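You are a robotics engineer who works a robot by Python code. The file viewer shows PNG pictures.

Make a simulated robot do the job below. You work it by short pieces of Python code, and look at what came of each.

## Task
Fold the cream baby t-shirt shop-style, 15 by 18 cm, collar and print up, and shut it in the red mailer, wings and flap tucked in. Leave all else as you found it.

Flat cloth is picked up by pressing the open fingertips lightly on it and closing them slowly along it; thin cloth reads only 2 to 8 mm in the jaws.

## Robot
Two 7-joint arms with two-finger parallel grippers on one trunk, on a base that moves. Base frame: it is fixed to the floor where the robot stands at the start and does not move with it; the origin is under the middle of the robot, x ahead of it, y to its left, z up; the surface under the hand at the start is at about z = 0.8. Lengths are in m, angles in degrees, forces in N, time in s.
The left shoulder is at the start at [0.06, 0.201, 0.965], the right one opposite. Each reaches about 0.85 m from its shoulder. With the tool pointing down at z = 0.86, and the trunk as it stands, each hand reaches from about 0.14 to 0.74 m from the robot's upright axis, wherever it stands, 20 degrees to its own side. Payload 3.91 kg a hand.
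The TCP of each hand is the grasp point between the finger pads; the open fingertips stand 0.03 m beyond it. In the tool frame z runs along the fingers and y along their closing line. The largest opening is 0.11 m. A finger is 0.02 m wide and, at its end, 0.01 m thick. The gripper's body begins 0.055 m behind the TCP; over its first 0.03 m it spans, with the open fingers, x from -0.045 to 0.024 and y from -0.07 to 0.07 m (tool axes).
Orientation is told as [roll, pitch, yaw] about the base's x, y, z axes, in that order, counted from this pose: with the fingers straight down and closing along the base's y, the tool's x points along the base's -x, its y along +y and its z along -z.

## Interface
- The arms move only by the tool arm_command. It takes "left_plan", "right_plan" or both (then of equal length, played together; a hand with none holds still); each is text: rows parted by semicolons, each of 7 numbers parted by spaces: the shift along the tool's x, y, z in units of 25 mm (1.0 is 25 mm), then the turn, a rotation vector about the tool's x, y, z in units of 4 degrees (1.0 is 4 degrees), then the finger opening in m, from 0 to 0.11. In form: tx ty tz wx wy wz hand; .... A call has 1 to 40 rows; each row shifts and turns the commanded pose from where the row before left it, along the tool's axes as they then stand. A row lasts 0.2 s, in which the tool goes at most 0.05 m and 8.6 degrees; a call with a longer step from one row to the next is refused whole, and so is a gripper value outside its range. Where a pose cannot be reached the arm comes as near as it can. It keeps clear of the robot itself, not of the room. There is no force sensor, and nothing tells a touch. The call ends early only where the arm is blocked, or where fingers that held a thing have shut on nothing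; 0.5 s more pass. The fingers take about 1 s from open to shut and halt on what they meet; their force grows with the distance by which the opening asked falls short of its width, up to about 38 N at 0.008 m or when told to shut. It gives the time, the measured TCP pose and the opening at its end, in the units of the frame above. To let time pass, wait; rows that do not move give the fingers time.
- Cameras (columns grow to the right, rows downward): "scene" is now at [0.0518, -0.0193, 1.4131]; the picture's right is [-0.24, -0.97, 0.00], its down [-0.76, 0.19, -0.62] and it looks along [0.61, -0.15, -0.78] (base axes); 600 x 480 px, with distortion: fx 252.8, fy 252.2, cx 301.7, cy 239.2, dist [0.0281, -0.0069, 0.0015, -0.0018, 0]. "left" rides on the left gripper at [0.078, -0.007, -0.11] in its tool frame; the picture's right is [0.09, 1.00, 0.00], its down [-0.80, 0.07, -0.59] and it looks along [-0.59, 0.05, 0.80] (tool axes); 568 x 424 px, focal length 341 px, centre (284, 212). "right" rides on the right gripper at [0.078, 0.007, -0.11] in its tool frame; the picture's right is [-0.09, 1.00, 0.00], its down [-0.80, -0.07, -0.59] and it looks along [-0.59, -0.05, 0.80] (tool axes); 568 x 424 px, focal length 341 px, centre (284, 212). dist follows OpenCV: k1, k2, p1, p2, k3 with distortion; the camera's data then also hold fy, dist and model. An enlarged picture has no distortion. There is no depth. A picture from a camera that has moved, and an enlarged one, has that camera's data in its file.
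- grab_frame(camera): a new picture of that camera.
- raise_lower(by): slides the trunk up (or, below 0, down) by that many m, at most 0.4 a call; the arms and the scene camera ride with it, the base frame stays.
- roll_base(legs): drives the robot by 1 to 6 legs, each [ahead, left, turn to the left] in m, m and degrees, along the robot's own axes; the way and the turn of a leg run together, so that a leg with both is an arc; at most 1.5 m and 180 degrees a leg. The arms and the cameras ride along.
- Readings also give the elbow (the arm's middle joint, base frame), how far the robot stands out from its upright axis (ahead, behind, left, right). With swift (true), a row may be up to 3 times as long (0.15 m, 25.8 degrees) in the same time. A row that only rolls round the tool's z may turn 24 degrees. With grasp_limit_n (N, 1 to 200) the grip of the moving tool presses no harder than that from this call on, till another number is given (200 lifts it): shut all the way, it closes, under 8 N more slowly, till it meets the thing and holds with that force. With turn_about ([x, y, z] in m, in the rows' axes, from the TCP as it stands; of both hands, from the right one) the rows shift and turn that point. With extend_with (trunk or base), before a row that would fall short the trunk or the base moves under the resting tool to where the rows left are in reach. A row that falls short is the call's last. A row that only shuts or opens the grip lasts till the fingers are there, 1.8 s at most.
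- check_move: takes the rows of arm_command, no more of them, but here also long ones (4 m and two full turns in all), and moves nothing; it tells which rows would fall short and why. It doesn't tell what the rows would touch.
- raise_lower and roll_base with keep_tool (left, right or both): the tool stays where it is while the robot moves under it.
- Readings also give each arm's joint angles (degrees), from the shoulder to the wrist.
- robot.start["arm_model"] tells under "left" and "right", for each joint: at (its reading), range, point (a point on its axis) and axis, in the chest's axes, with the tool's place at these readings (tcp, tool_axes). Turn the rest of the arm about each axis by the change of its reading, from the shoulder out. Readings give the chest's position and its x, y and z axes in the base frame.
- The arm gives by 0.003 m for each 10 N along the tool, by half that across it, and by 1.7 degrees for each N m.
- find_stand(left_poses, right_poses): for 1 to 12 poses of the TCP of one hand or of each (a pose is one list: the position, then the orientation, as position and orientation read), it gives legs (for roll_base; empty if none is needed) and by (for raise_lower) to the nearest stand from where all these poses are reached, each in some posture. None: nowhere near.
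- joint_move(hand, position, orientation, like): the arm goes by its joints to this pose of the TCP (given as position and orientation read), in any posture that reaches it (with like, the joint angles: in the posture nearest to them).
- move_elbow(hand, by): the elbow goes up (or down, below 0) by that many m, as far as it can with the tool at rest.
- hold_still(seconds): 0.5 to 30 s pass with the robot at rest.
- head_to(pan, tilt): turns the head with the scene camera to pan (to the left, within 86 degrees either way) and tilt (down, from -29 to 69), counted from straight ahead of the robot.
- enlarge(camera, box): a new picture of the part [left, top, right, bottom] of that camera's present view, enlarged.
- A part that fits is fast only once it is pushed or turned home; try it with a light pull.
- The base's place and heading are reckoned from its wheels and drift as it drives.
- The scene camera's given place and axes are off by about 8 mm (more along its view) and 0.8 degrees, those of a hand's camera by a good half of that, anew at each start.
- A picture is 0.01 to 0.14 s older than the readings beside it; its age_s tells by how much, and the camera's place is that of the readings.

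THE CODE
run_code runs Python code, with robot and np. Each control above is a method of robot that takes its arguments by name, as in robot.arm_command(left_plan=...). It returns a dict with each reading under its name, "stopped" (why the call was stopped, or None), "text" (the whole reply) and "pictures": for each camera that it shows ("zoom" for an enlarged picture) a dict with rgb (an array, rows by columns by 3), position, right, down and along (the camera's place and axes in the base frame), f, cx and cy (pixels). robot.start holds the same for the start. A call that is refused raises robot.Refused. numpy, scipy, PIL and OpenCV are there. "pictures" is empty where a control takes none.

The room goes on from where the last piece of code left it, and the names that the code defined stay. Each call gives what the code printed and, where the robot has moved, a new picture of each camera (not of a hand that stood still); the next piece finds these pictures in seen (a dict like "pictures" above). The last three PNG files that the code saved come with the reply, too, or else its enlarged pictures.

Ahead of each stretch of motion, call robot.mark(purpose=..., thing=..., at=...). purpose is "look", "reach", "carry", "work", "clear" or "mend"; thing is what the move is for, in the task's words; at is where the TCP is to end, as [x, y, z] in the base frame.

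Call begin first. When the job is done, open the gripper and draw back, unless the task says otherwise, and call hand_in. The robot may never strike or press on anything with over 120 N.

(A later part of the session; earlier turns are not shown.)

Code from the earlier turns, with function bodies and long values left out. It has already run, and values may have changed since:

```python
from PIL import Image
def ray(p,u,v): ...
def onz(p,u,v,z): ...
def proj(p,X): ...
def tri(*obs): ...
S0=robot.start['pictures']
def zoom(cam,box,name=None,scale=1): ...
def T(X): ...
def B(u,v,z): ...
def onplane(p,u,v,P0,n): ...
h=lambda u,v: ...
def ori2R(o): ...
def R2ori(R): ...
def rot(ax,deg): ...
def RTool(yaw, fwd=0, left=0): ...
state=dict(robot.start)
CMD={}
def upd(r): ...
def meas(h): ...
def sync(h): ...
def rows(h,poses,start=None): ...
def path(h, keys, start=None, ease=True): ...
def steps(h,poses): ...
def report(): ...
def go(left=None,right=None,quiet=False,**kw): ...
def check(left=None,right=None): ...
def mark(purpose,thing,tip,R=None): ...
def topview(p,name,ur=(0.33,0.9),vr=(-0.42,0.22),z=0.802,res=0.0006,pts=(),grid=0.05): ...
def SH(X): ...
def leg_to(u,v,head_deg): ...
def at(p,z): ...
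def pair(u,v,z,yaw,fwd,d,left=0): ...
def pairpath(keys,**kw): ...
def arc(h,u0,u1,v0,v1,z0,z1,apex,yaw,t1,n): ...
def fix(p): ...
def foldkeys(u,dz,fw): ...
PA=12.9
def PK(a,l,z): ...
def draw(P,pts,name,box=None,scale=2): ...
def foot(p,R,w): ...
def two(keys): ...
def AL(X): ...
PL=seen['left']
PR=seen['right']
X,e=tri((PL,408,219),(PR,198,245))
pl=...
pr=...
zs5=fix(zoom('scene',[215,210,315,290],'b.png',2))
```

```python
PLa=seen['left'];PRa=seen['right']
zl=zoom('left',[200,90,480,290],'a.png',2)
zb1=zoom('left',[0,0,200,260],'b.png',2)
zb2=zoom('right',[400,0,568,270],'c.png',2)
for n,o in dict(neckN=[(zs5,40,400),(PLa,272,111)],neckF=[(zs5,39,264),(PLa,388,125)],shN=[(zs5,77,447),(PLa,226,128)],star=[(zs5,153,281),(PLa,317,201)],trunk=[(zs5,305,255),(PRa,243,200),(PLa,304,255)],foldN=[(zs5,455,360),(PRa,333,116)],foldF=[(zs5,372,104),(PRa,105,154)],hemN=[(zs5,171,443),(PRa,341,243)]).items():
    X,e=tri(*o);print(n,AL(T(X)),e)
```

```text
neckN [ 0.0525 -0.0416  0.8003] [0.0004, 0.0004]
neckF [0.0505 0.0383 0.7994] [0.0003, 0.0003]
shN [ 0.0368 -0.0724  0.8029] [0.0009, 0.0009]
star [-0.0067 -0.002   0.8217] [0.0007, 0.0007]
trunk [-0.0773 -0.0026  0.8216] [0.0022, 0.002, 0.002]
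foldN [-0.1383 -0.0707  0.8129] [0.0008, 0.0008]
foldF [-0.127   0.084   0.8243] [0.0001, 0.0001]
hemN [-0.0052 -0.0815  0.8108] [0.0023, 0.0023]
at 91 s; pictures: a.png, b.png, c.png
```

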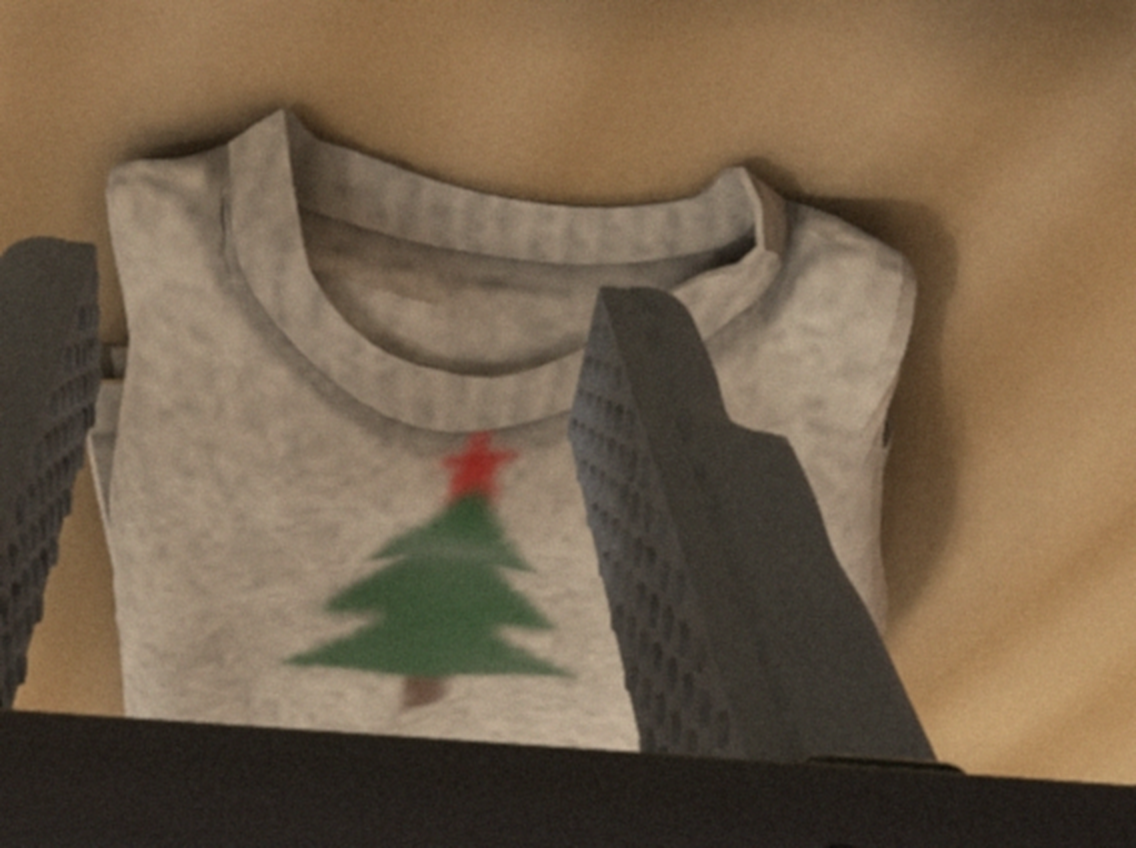

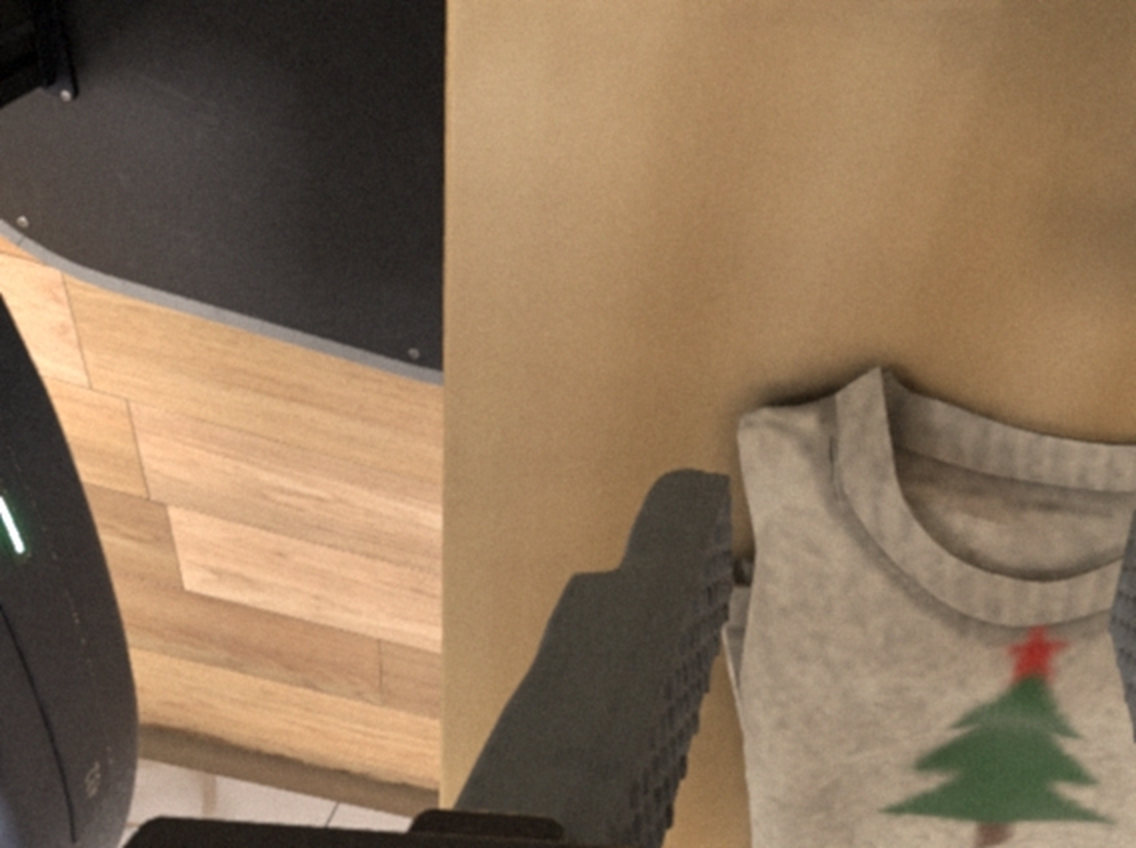

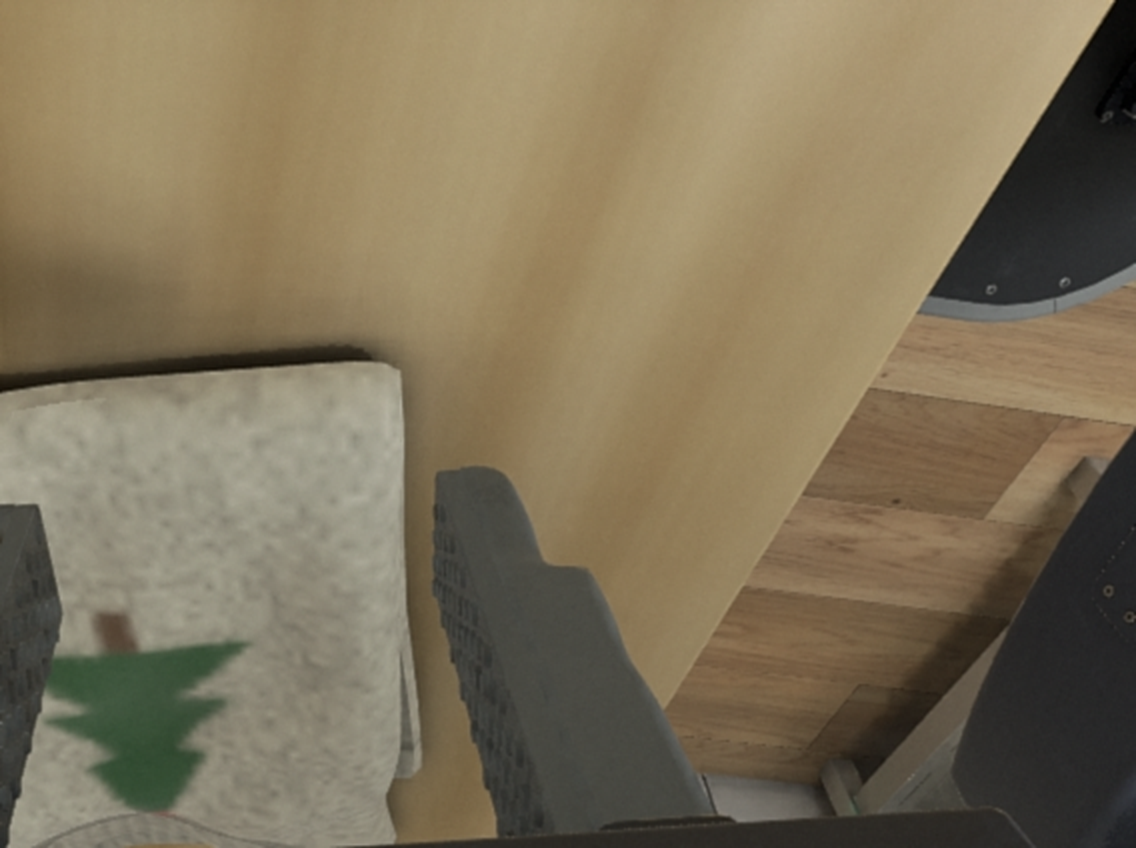

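```python
def RC(side,yaw,fwd=0,splay=16): return rot([0,0,1],yaw)@rot([0,1,0],-fwd)@(RTool(-90,0,-splay) if side=='left' else RTool(90,0,splay))
pl=path('left',[(5,PK(-0.02,0.003,0.86),RC('left',PA),0.075),(5,PK(-0.026,0.004,0.8125),RC('left',PA),0.075)])
pr=path('right',[(5,PK(-0.105,0.002,0.86),RC('right',PA),0.075),(5,PK(-0.100,0.004,0.8105),RC('right',PA),0.075)])
check(pl,pr)
mark('reach','folded cream t-shirt',*pl[-1][:2])
r=go(pl,pr)
zs5=fix(zoom('scene',[205,200,315,290],'b.png',2))
```

```text
L (10, np.float64(0.0275), np.float64(1.96))
R (10, np.float64(0.0194), np.float64(1.96))
every row is in reach
t 93.4
left tip [0.5104 0.0855 0.8142] err [-0.0003  0.0003  0.0017] rot err [-0.2  0.  -0. ] grip 0.0749 q [5.1, 30.4, 8.8, 103.5, -12.9, 43.7, -66.2] elbow [0.27 0.25 1.23]
right tip [0.5262 0.0122 0.8124] err [-0.001  -0.0009  0.0019] rot err [-0.1  0.1 -0.2] grip 0.0747 q [-9.0, 56.7, 31.3, 80.1, -33.6, 58.1, -52.8] elbow [ 0.38 -0.29  1.15]
at 93 s; pictures: scene, right, left, b.png
```

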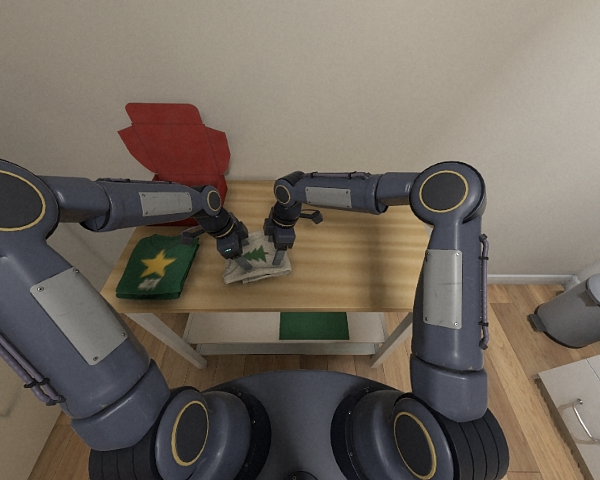

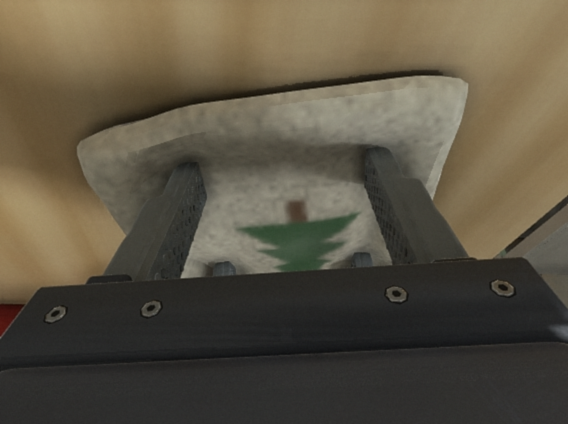

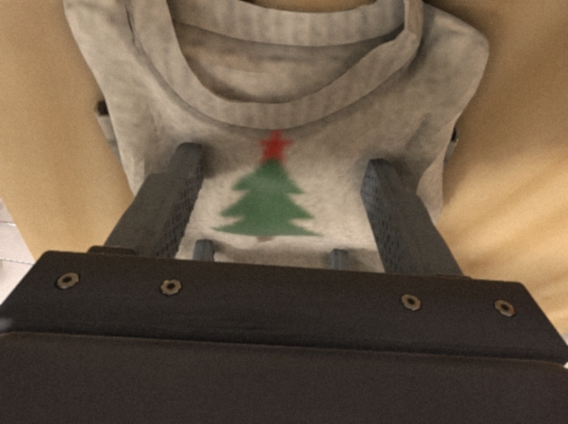

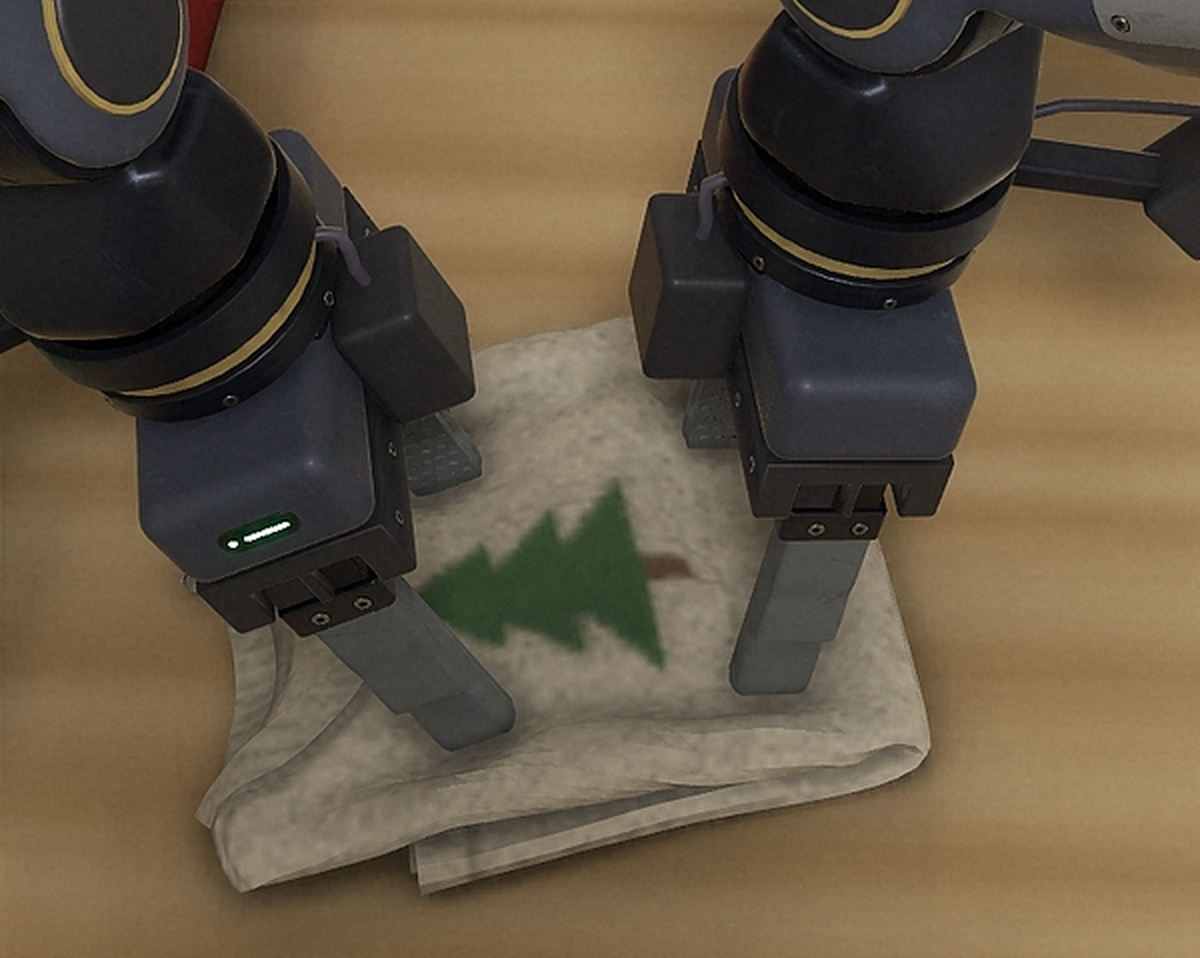

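```python
mark('carry','folded cream t-shirt',PK(-0.026,0.004,0.855))
pl=path('left',[(12,PK(-0.026,0.004,0.8112),None,0.010),(1,None,None,0.0)],ease=False)
pr=path('right',[(12,PK(-0.100,0.004,0.8092),None,0.010),(1,None,None,0.0)],ease=False)
r=go(pl,pr,grasp_limit_n=18)
if min(state['left_grip_width'],state['right_grip_width'])>0.004:
    r=go(path('left',[(5,PK(-0.026,0.004,0.857),None,0.0)]),path('right',[(5,PK(-0.100,0.004,0.855),None,0.0)]))
zs5=fix(zoom('scene',[205,200,315,290],'b.png',2))
```

```text
t 111.2
left tip [0.5112 0.0851 0.8137] err [ 0.0005 -0.0002  0.0025] rot err [-0.2 -0.4  0.2] grip 0.0104 q [5.1, 30.3, 8.8, 103.8, -13.0, 43.0, -66.0] elbow [0.27 0.25 1.23]
right tip [0.5269 0.0132 0.8118] err [-0.0003  0.0001  0.0026] rot err [ 0.4 -0.2 -0.1] grip 0.007 q [-8.9, 56.7, 31.3, 80.3, -33.6, 57.5, -53.0] elbow [ 0.38 -0.29  1.15]
t 112.9
left tip [0.5101 0.0854 0.8572] err [-0.0006  0.0001  0.0002] rot err [-0.2 -0.1  0.1] grip 0.0102 q [4.0, 25.7, 10.0, 101.4, -11.6, 50.2, -65.3] elbow [0.25 0.25 1.25]
right tip [0.5259 0.0131 0.8561] err [-0.0013 -0.0001  0.0011] rot err [ 0.1 -0.2 -0.2] grip 0.0068 q [-10.0, 53.1, 32.9, 78.1, -31.3, 63.1, -53.2] elbow [ 0.36 -0.3   1.17]
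at 113 s; pictures: scene, right, left, b.png
```

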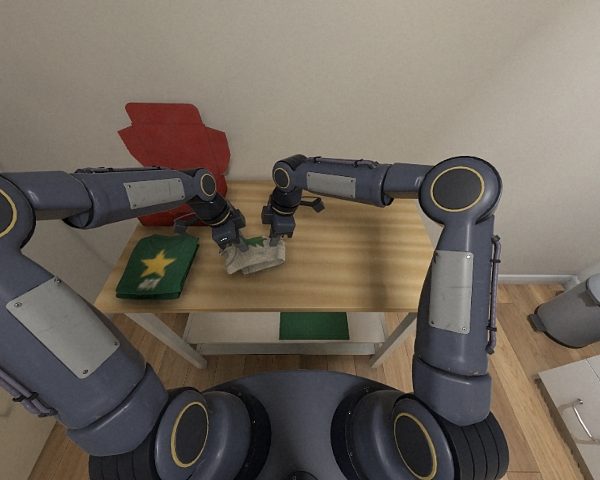

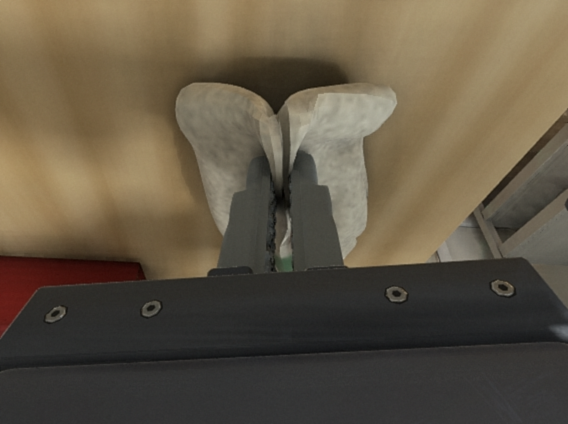

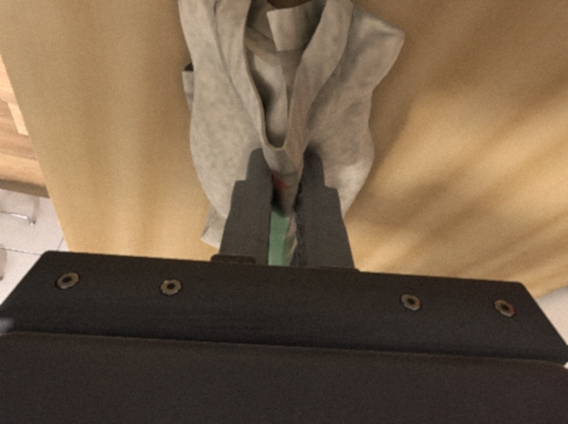

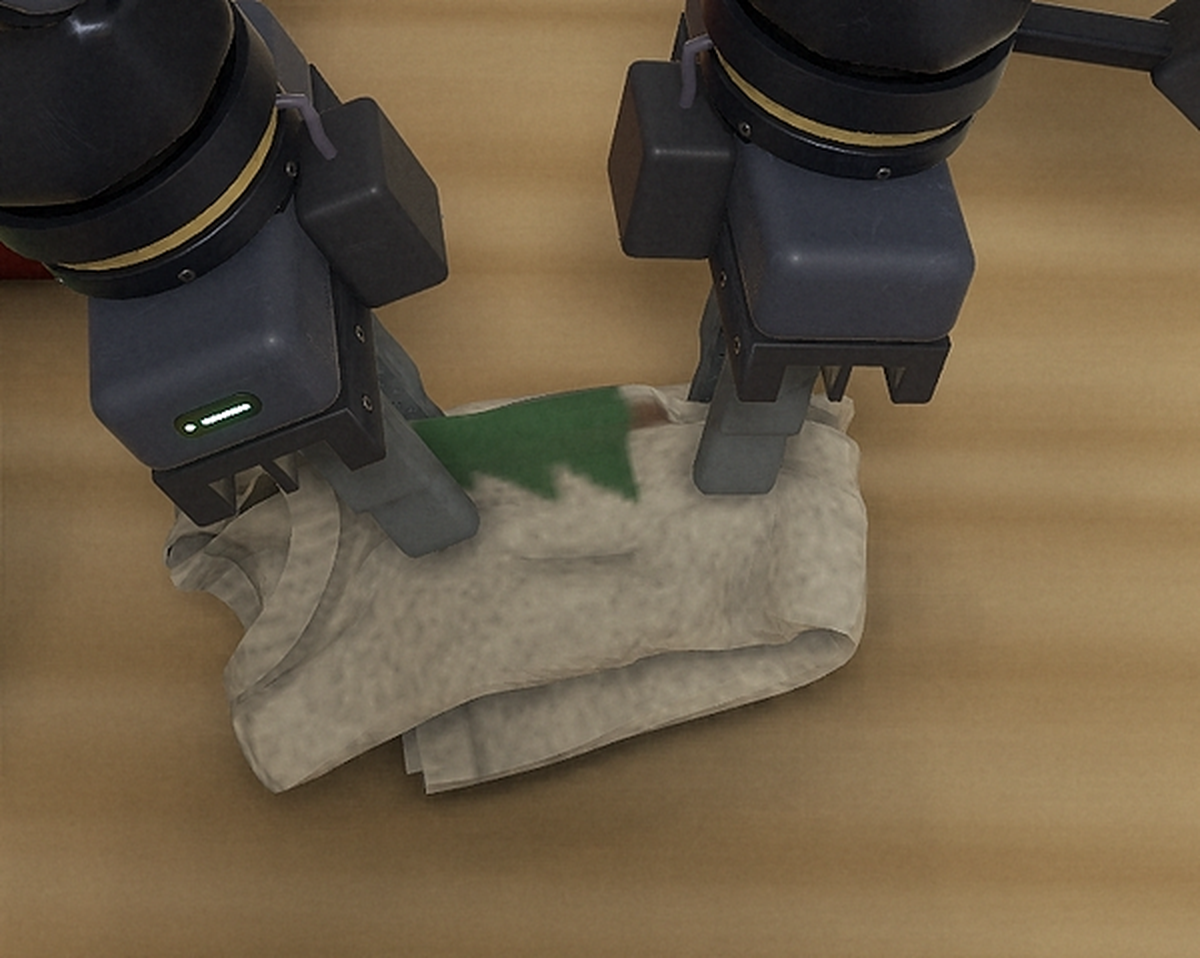

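```python
zl=zoom('left',[140,0,420,210],'a.png',2)
for n,o in dict(hemN=[(zs5,214,396),(seen['left'],182,72)],shF=[(zs5,90,280),(seen['left'],285,10)],foldN=[(zs5,428,322),(seen['right'],395,97)]).items():
    X,e=tri(*o);print(n,AL(T(X)),e)
S=robot.grab_frame(camera='scene')['pictures']['scene']
for n,(u,v) in dict(legL=(203,368),legL2=(207,362),legR=(372,368),edgeL=(93,309),edgeR=(457,309)).items(): print(n,T(onz(fix(S),u,v,0.0 if 'leg' in n else 0.8)))
zz=fix(zoom('scene',[150,300,270,396],'c.png',1.5))
```

```text
hemN [-0.01   -0.0519  0.8078] [0.0004, 0.0004]
shF [ 0.0415 -0.0017  0.8561] [0.002, 0.002]
foldN [-0.1232 -0.0495  0.8364] [0.0021, 0.0021]
legL [0.3946 0.4255 0.    ]
legL2 [0.422  0.4122 0.    ]
legR [ 0.3889 -0.4272  0.    ]
edgeL [0.3608 0.4517 0.8   ]
edgeR [ 0.3552 -0.4636  0.8   ]
at 115 s; pictures: a.png, c.png
```

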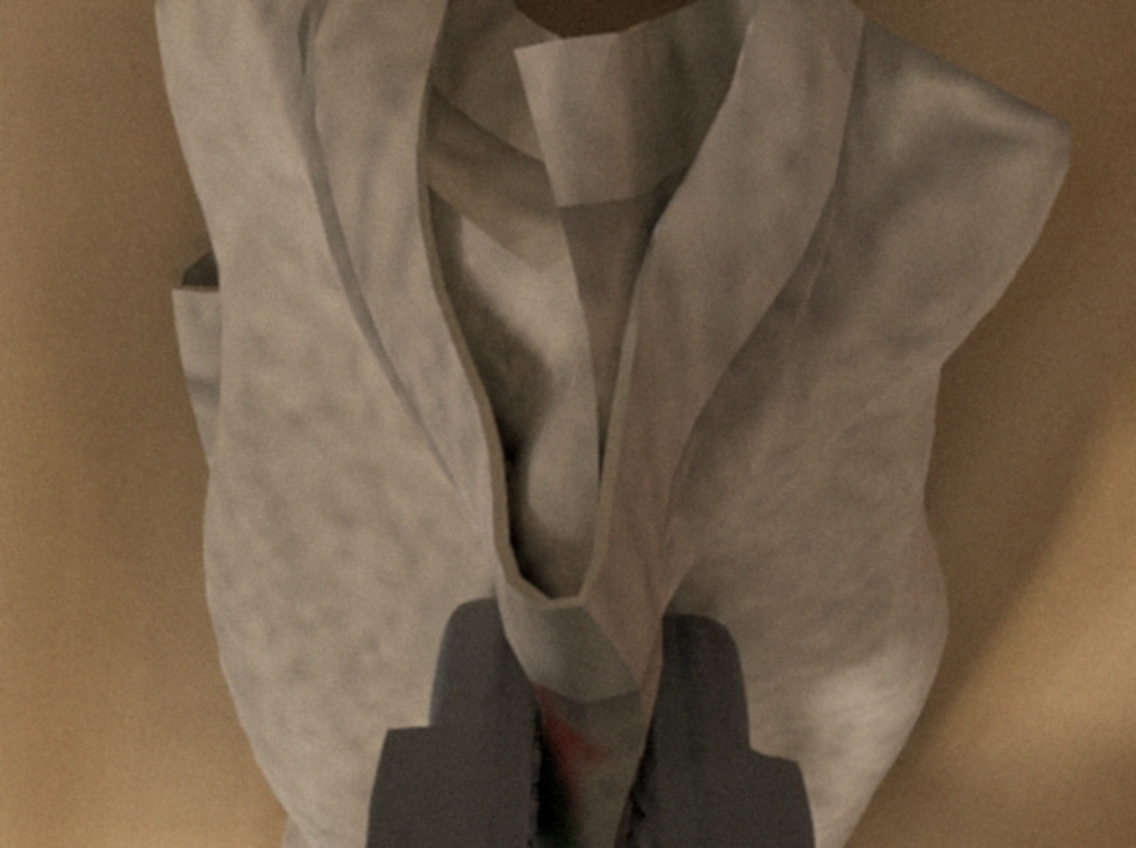

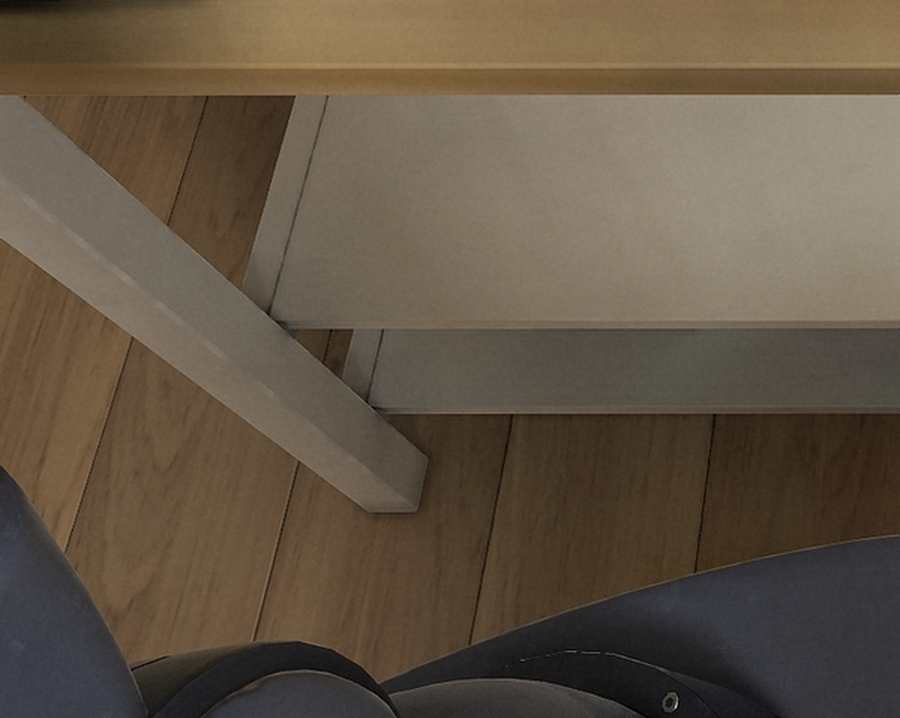

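```python
def cpair(u,v,z,yaw,fwd,g,d=0.074):
    e=rot([0,0,1],yaw)@np.array([0,1.,0]);c=np.array([u,v,z])
    return (c+e*d/2+[0,0,0.001],RC('left',yaw,fwd),g),(c-e*d/2-[0,0,0.001],RC('right',yaw,fwd),g)
def cpath(keys,**kw):
    kl=[];kr=[]
    for n,*a in keys:
        l,r_=cpair(*a);kl.append((n,*l));kr.append((n,*r_))
    return path('left',kl,**kw),path('right',kr,**kw)
c0=(CMD['left'][0]+CMD['right'][0])/2;print(c0)
pl,pr=cpath([(8,c0[0]+0.01,c0[1],0.92,6,0,0.0)])
mark('carry','folded cream t-shirt',*pl[-1][:2])
r=go(pl,pr)
zs5=fix(zoom('scene',[200,190,310,280],'b.png',2))
```

```text
[0.519  0.0492 0.856 ]
t 116.9
left tip [0.5247 0.0855 0.9211] err [-0.0004 -0.0005  0.0001] rot err [-0.1 -0.1 -0.1] grip 0.0102 q [3.1, 24.2, 12.9, 91.2, -10.6, 64.3, -71.1] elbow [0.24 0.25 1.25]
right tip [0.532  0.0115 0.9197] err [-0.0008 -0.0009  0.0007] rot err [0.1 0.2 0.1] grip 0.0068 q [-11.9, 48.8, 34.5, 73.3, -29.3, 70.3, -47.0] elbow [ 0.35 -0.3   1.19]
at 117 s; pictures: scene, right, left, b.png
```

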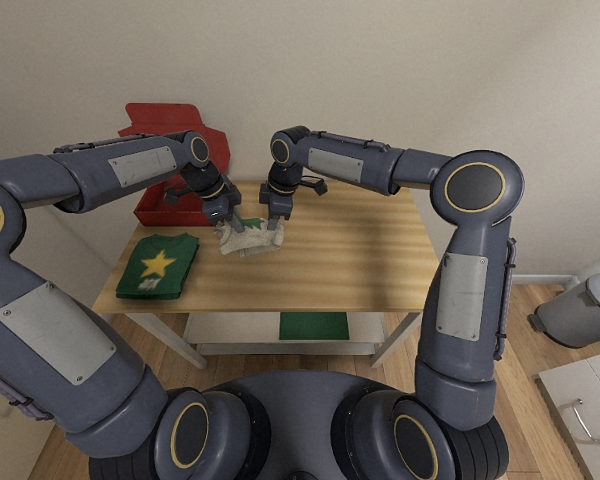

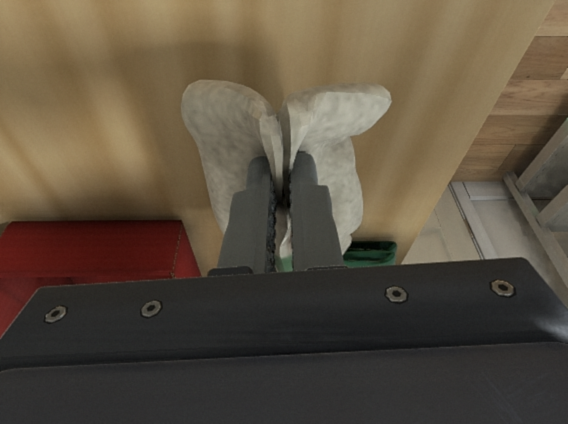

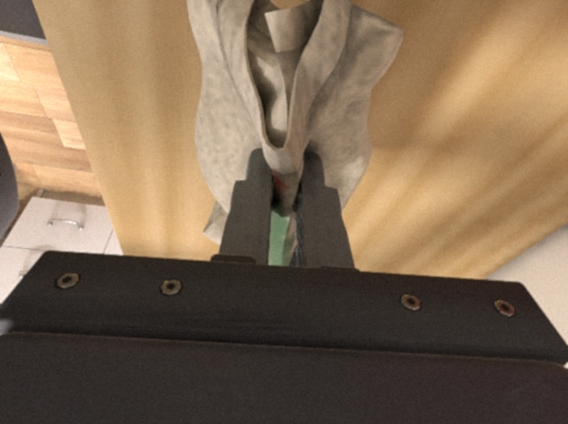

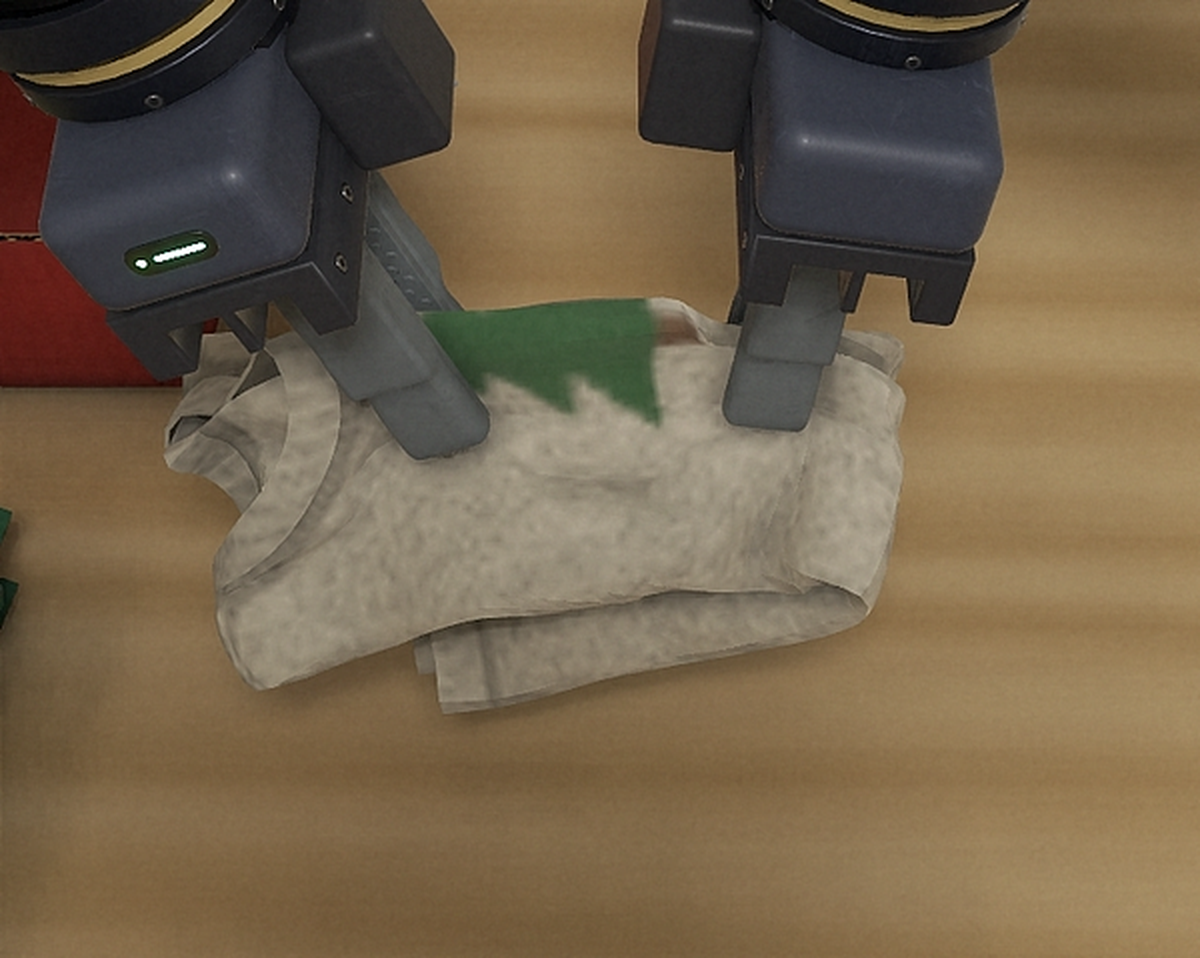

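```python
S00=S0['scene']
zz=zoom('scene',[0,220,170,400],'a.png',1.6)
for n,(u,v) in dict(a=(127,316),b=(100,366),c=(73,420),corner=(140,268),d=(115,330)).items(): print(n,T(onz(S00,u,v,0.0)))
Lc=S0['left']
for n,(u,v) in dict(corner=(354,228),d1=(410,147),d2=(505,3),w=(215,185)).items(): print(n,T(onz(Lc,u,v,0.0)))
print(state['stands out'],state['robot x, y, heading'],T(state['chest position']))
Image.fromarray(S00['rgb'][60:480,0:260]).resize((780,1260),Image.LANCZOS).save('b.png')
```

```text
a [ 0.6007  0.9974 -0.    ]
b [ 0.3434  1.0122 -0.    ]
c [0.1248 1.0152 0.    ]
corner [0.919  1.0604 0.    ]
d [0.5219 1.0258 0.    ]
corner [0.8811 1.0047 0.    ]
d1 [0.5136 1.0204 0.    ]
d2 [0.083 1.028 0.   ]
w [0.8742 0.4573 0.    ]
[0.56, 0.29, 0.39, 0.3] [0.0191, -0.0738, -15.6] [ 0.0402 -0.0669  0.9649]
at 117 s; pictures: a.png, b.png
```

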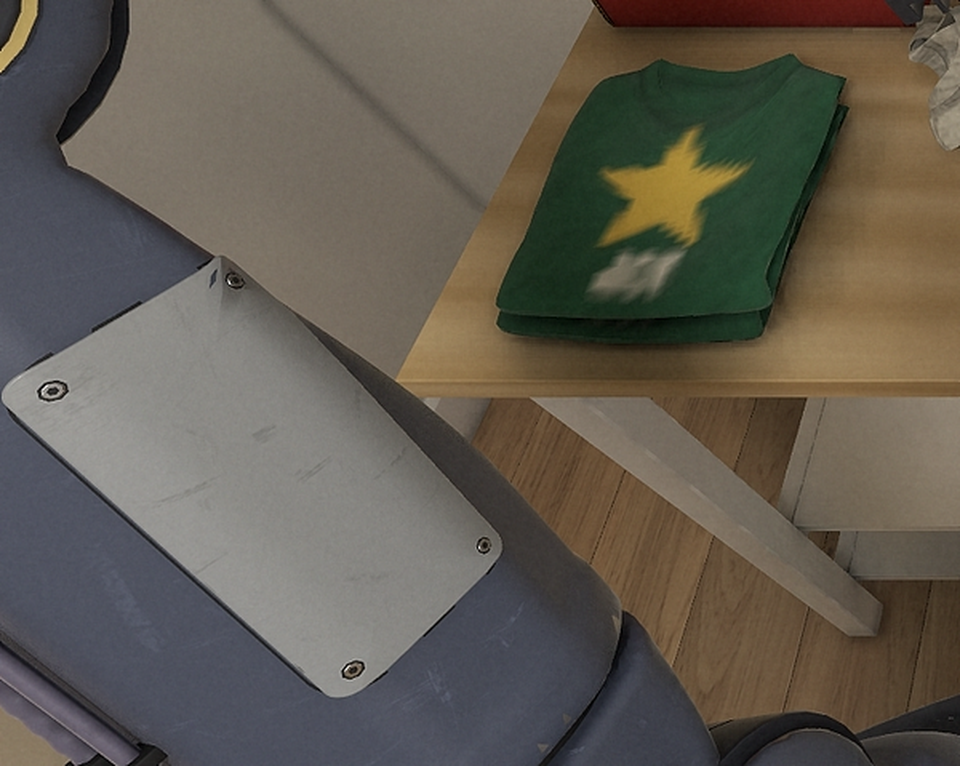

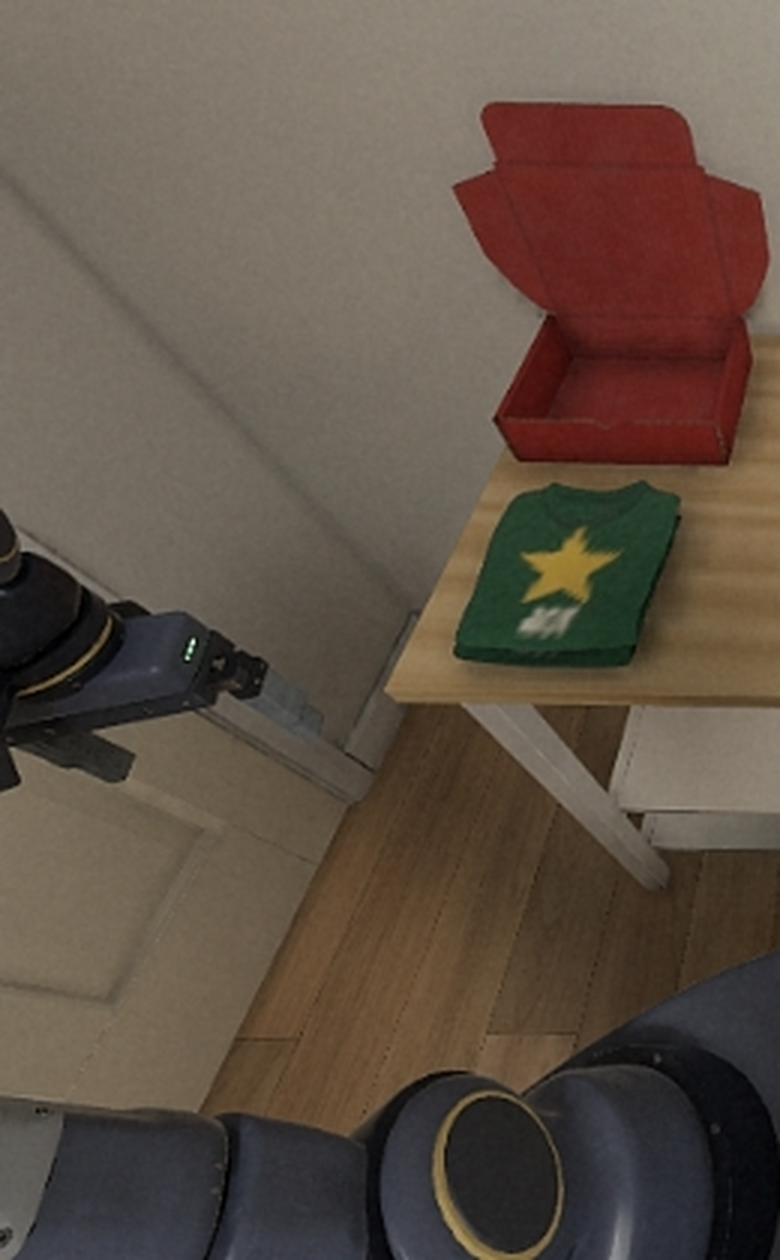

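```python
pl,pr=cpath([(5,0.54,0.049,0.955,0,0,0.0)])
mark('carry','folded cream t-shirt',[0.568,0.351,0.956],pl[-1][1])
r=go(pl,pr,quiet=True)
r=upd(robot.roll_base(legs=[[0.027,0.265,0]]));print(r['stopped'],r['t'])
r=upd(robot.roll_base(legs=[[0,0.12,0]],keep_tool='both'));print(r['text'])
for h_ in('left','right'): sync(h_)
report(); print(T(state['chest position']))
zbx=fix(zoom('scene',[205,90,395,242],'b.png',2))
```

```text
None 120.8
t: 124.1
left_position: [0.6389, 0.1963, 0.9852]
left_orientation: [0.2, -16.1, -105.1]
left_grip_width: 0.0101
left_joint angles: [-10.9, 33.0, 16.0, 79.6, -13.2, 70.2, -60.6]
left_elbow: [0.447, 0.481, 1.243]
right_position: [0.6141, 0.1091, 0.9836]
right_orientation: [-0.1, -16.1, 75.0]
right_grip_width: 0.0066
right_joint angles: [1.3, 35.7, 34.7, 80.1, -24.1, 72.7, -54.1]
right_elbow: [0.313, -0.069, 1.221]
trunk travel left (down, up): [-0.409, 0.181]
robot x, y, heading: [0.1453, 0.287, -15.4]
stands out: [0.56, 0.29, 0.34, 0.38]
chest position: [0.1464, 0.2872, 0.9649]
chest axes: [[0.9644, -0.2643, -0.0023], [0.2644, 0.9644, 0.0001], [0.0021, -0.0007, 1.0]]
head pan, tilt: [-0.1, 51.0]
left tip [0.5658 0.3476 0.9564] err [0. 0. 0.] rot err [0. 0. 0.] grip 0.0101 q [-10.9, 33.0, 16.0, 79.6, -13.2, 70.2, -60.6] elbow [0.31 0.58 1.24]
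right tip [0.5645 0.2736 0.9548] err [0. 0. 0.] rot err [0. 0. 0.] grip 0.0066 q [1.3, 35.7, 34.7, 80.1, -24.1, 72.7, -54.1] elbow [0.32 0.01 1.22]
[0.0665 0.3154 0.9649]
at 124 s; pictures: scene, right, left, b.png
```

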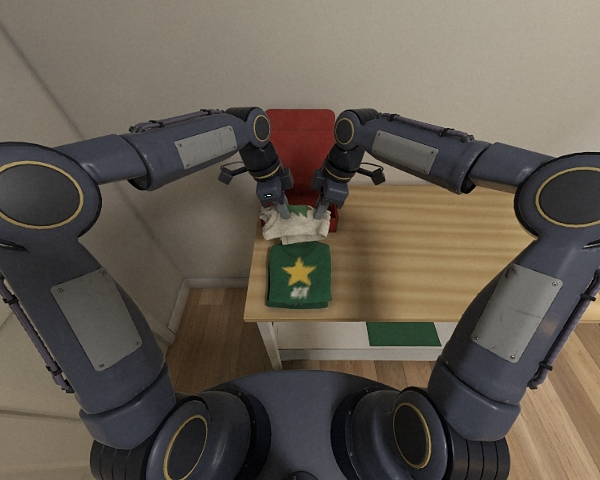

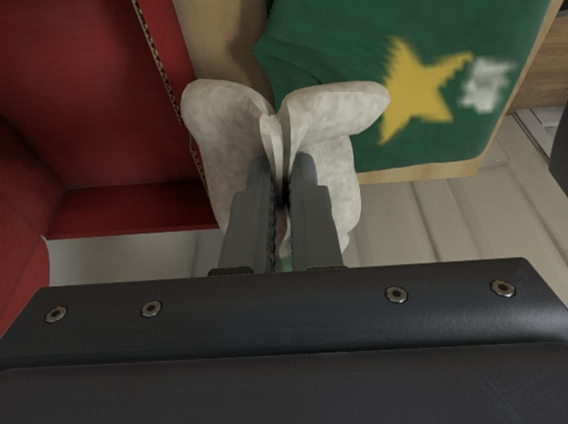

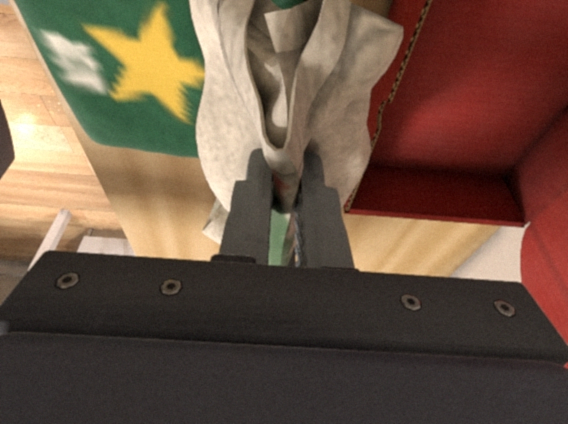

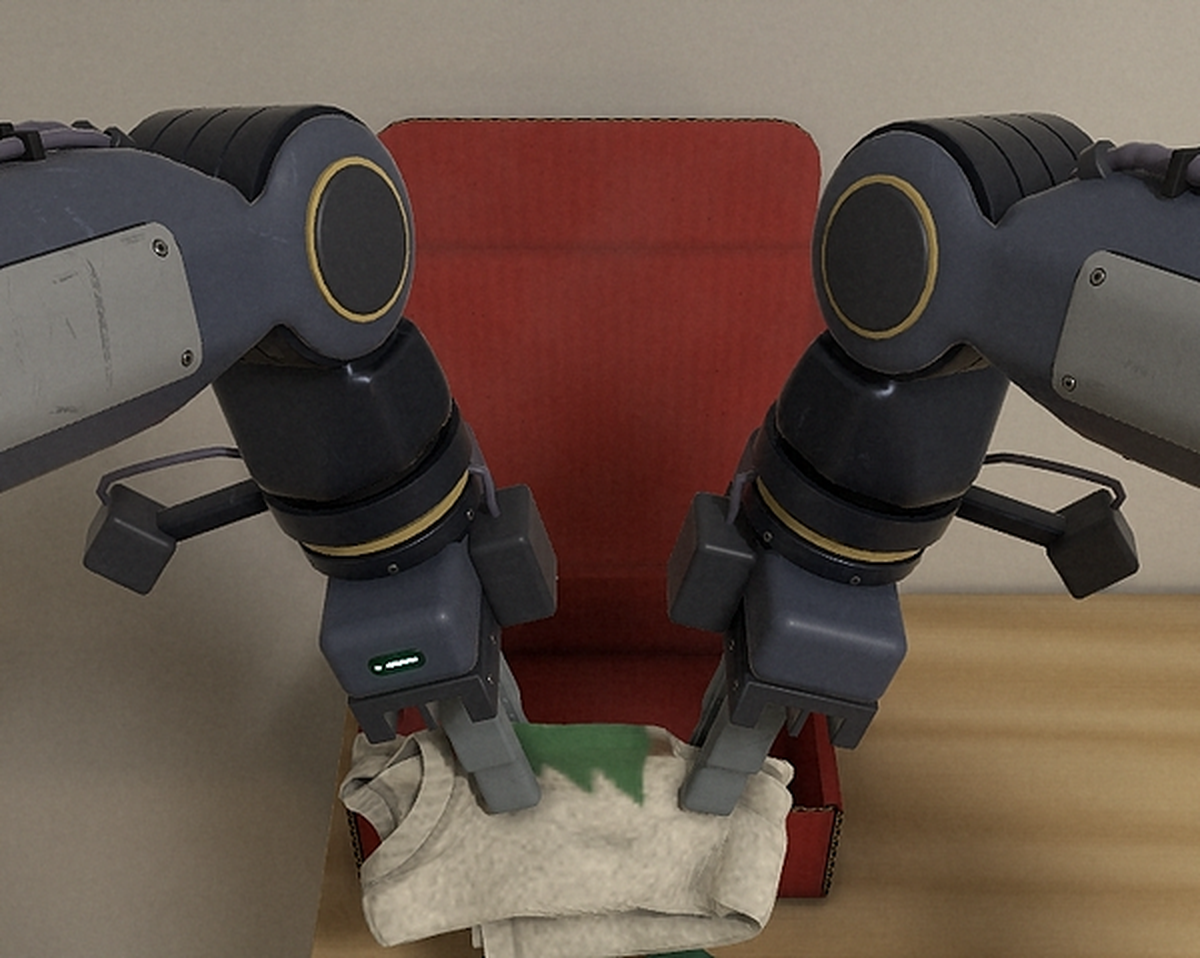

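```python
PLb=seen['left'];PRb=seen['right']
zl=zoom('left',[320,120,568,305],'a.png',2)
zr=zoom('right',[0,100,248,285],'b.png',2)
for n,(u,v) in dict(frTopOut=(844,808),frBot=(827,897)).items(): print(n,T(onz(zbx,u/2,v/2,0.8643 if 'Top' in n else 0.8)))
for n,(u,v) in dict(frontR=(346,212),backR=(527,226),flF=(372,168),flB=(512,175)).items(): print('L',n,T(onz(PLb,u,v,0.803 if 'fl' in n else 0.8643)))
for n,(u,v) in dict(backL=(48,239),sideL=(215,228),flB=(65,189),flF=(203,181),front1=(133,0),front2=(181,117)).items(): print('R',n,T(onz(PRb,u,v,0.803 if 'fl' in n else 0.8643)))
X,e=tri((zbx,422,404),(PLb,346,212));print(T(X),e)
```

```text
frTopOut [0.6375 0.1996 0.8643]
frBot [0.637  0.2009 0.8   ]
L frontR [0.636  0.2052 0.8643]
L backR [0.8208 0.2036 0.8643]
L flF [0.6694 0.2074 0.803 ]
L flB [0.8233 0.2136 0.803 ]
R backL [0.8268 0.4417 0.8643]
R sideL [0.6479 0.4424 0.8643]
R flB [0.8253 0.4317 0.803 ]
R flF [0.6661 0.4357 0.803 ]
R front1 [0.6394 0.2287 0.8643]
R front2 [0.6383 0.3045 0.8643]
[0.6384 0.1997 0.8613] [0.0015, 0.0015]
at 124 s; pictures: a.png, b.png
```

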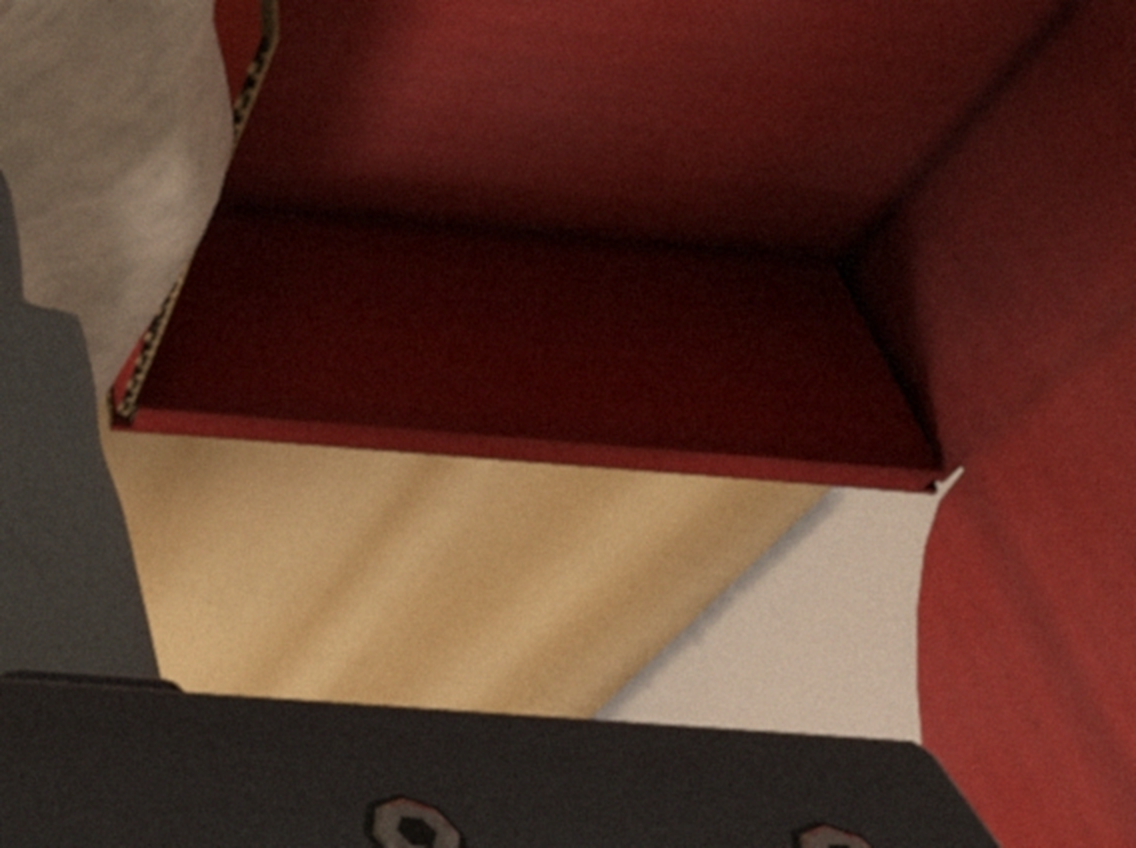

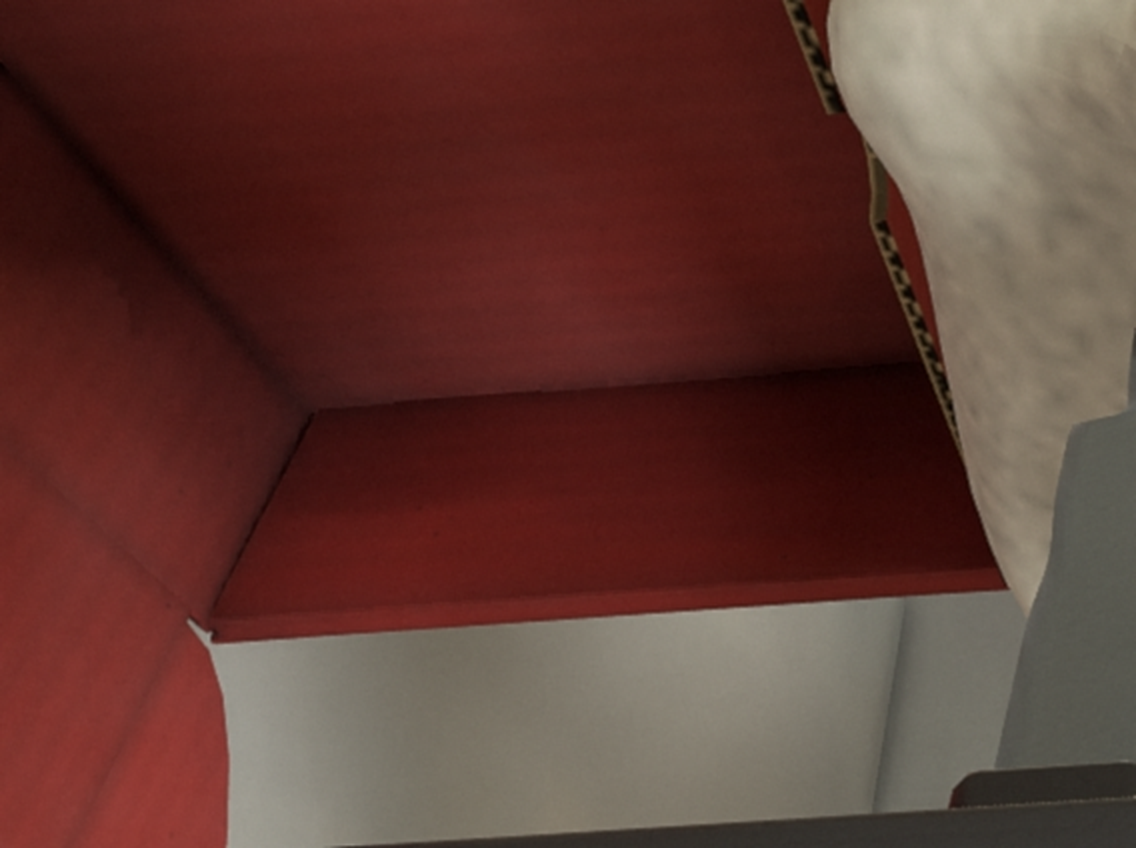

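```python
pl,pr=cpath([(6,0.68,0.310,0.958,0,9,0.0),(4,0.732,0.309,0.94,0,10,0.0),(5,0.735,0.309,0.882,0,3,0.0)])
check(pl,pr)
mark('carry','folded cream t-shirt',*pl[-1][:2])
r=go(pl,pr)
zbx=fix(zoom('scene',[245,150,355,238],'b.png',2))
```

```text
L (15, np.float64(0.0243), np.float64(2.07))
R (15, np.float64(0.0246), np.float64(2.09))
every row is in reach
t 128.4
left tip [0.7355 0.3469 0.8831] err [0.0005 0.0009 0.0001] rot err [-0.1 -0.3  0.2] grip 0.0101 q [-9.8, 64.3, 13.7, 34.8, -17.3, 79.7, -72.2] elbow [0.43 0.52 1.12]
right tip [0.7348 0.2735 0.8812] err [-0.0002  0.0015  0.0002] rot err [ 0.1 -0.1 -0.3] grip 0.0065 q [-5.2, 65.6, 28.6, 35.1, -30.8, 81.5, -69.1] elbow [0.43 0.09 1.11]
at 128 s; pictures: scene, right, left, b.png
```

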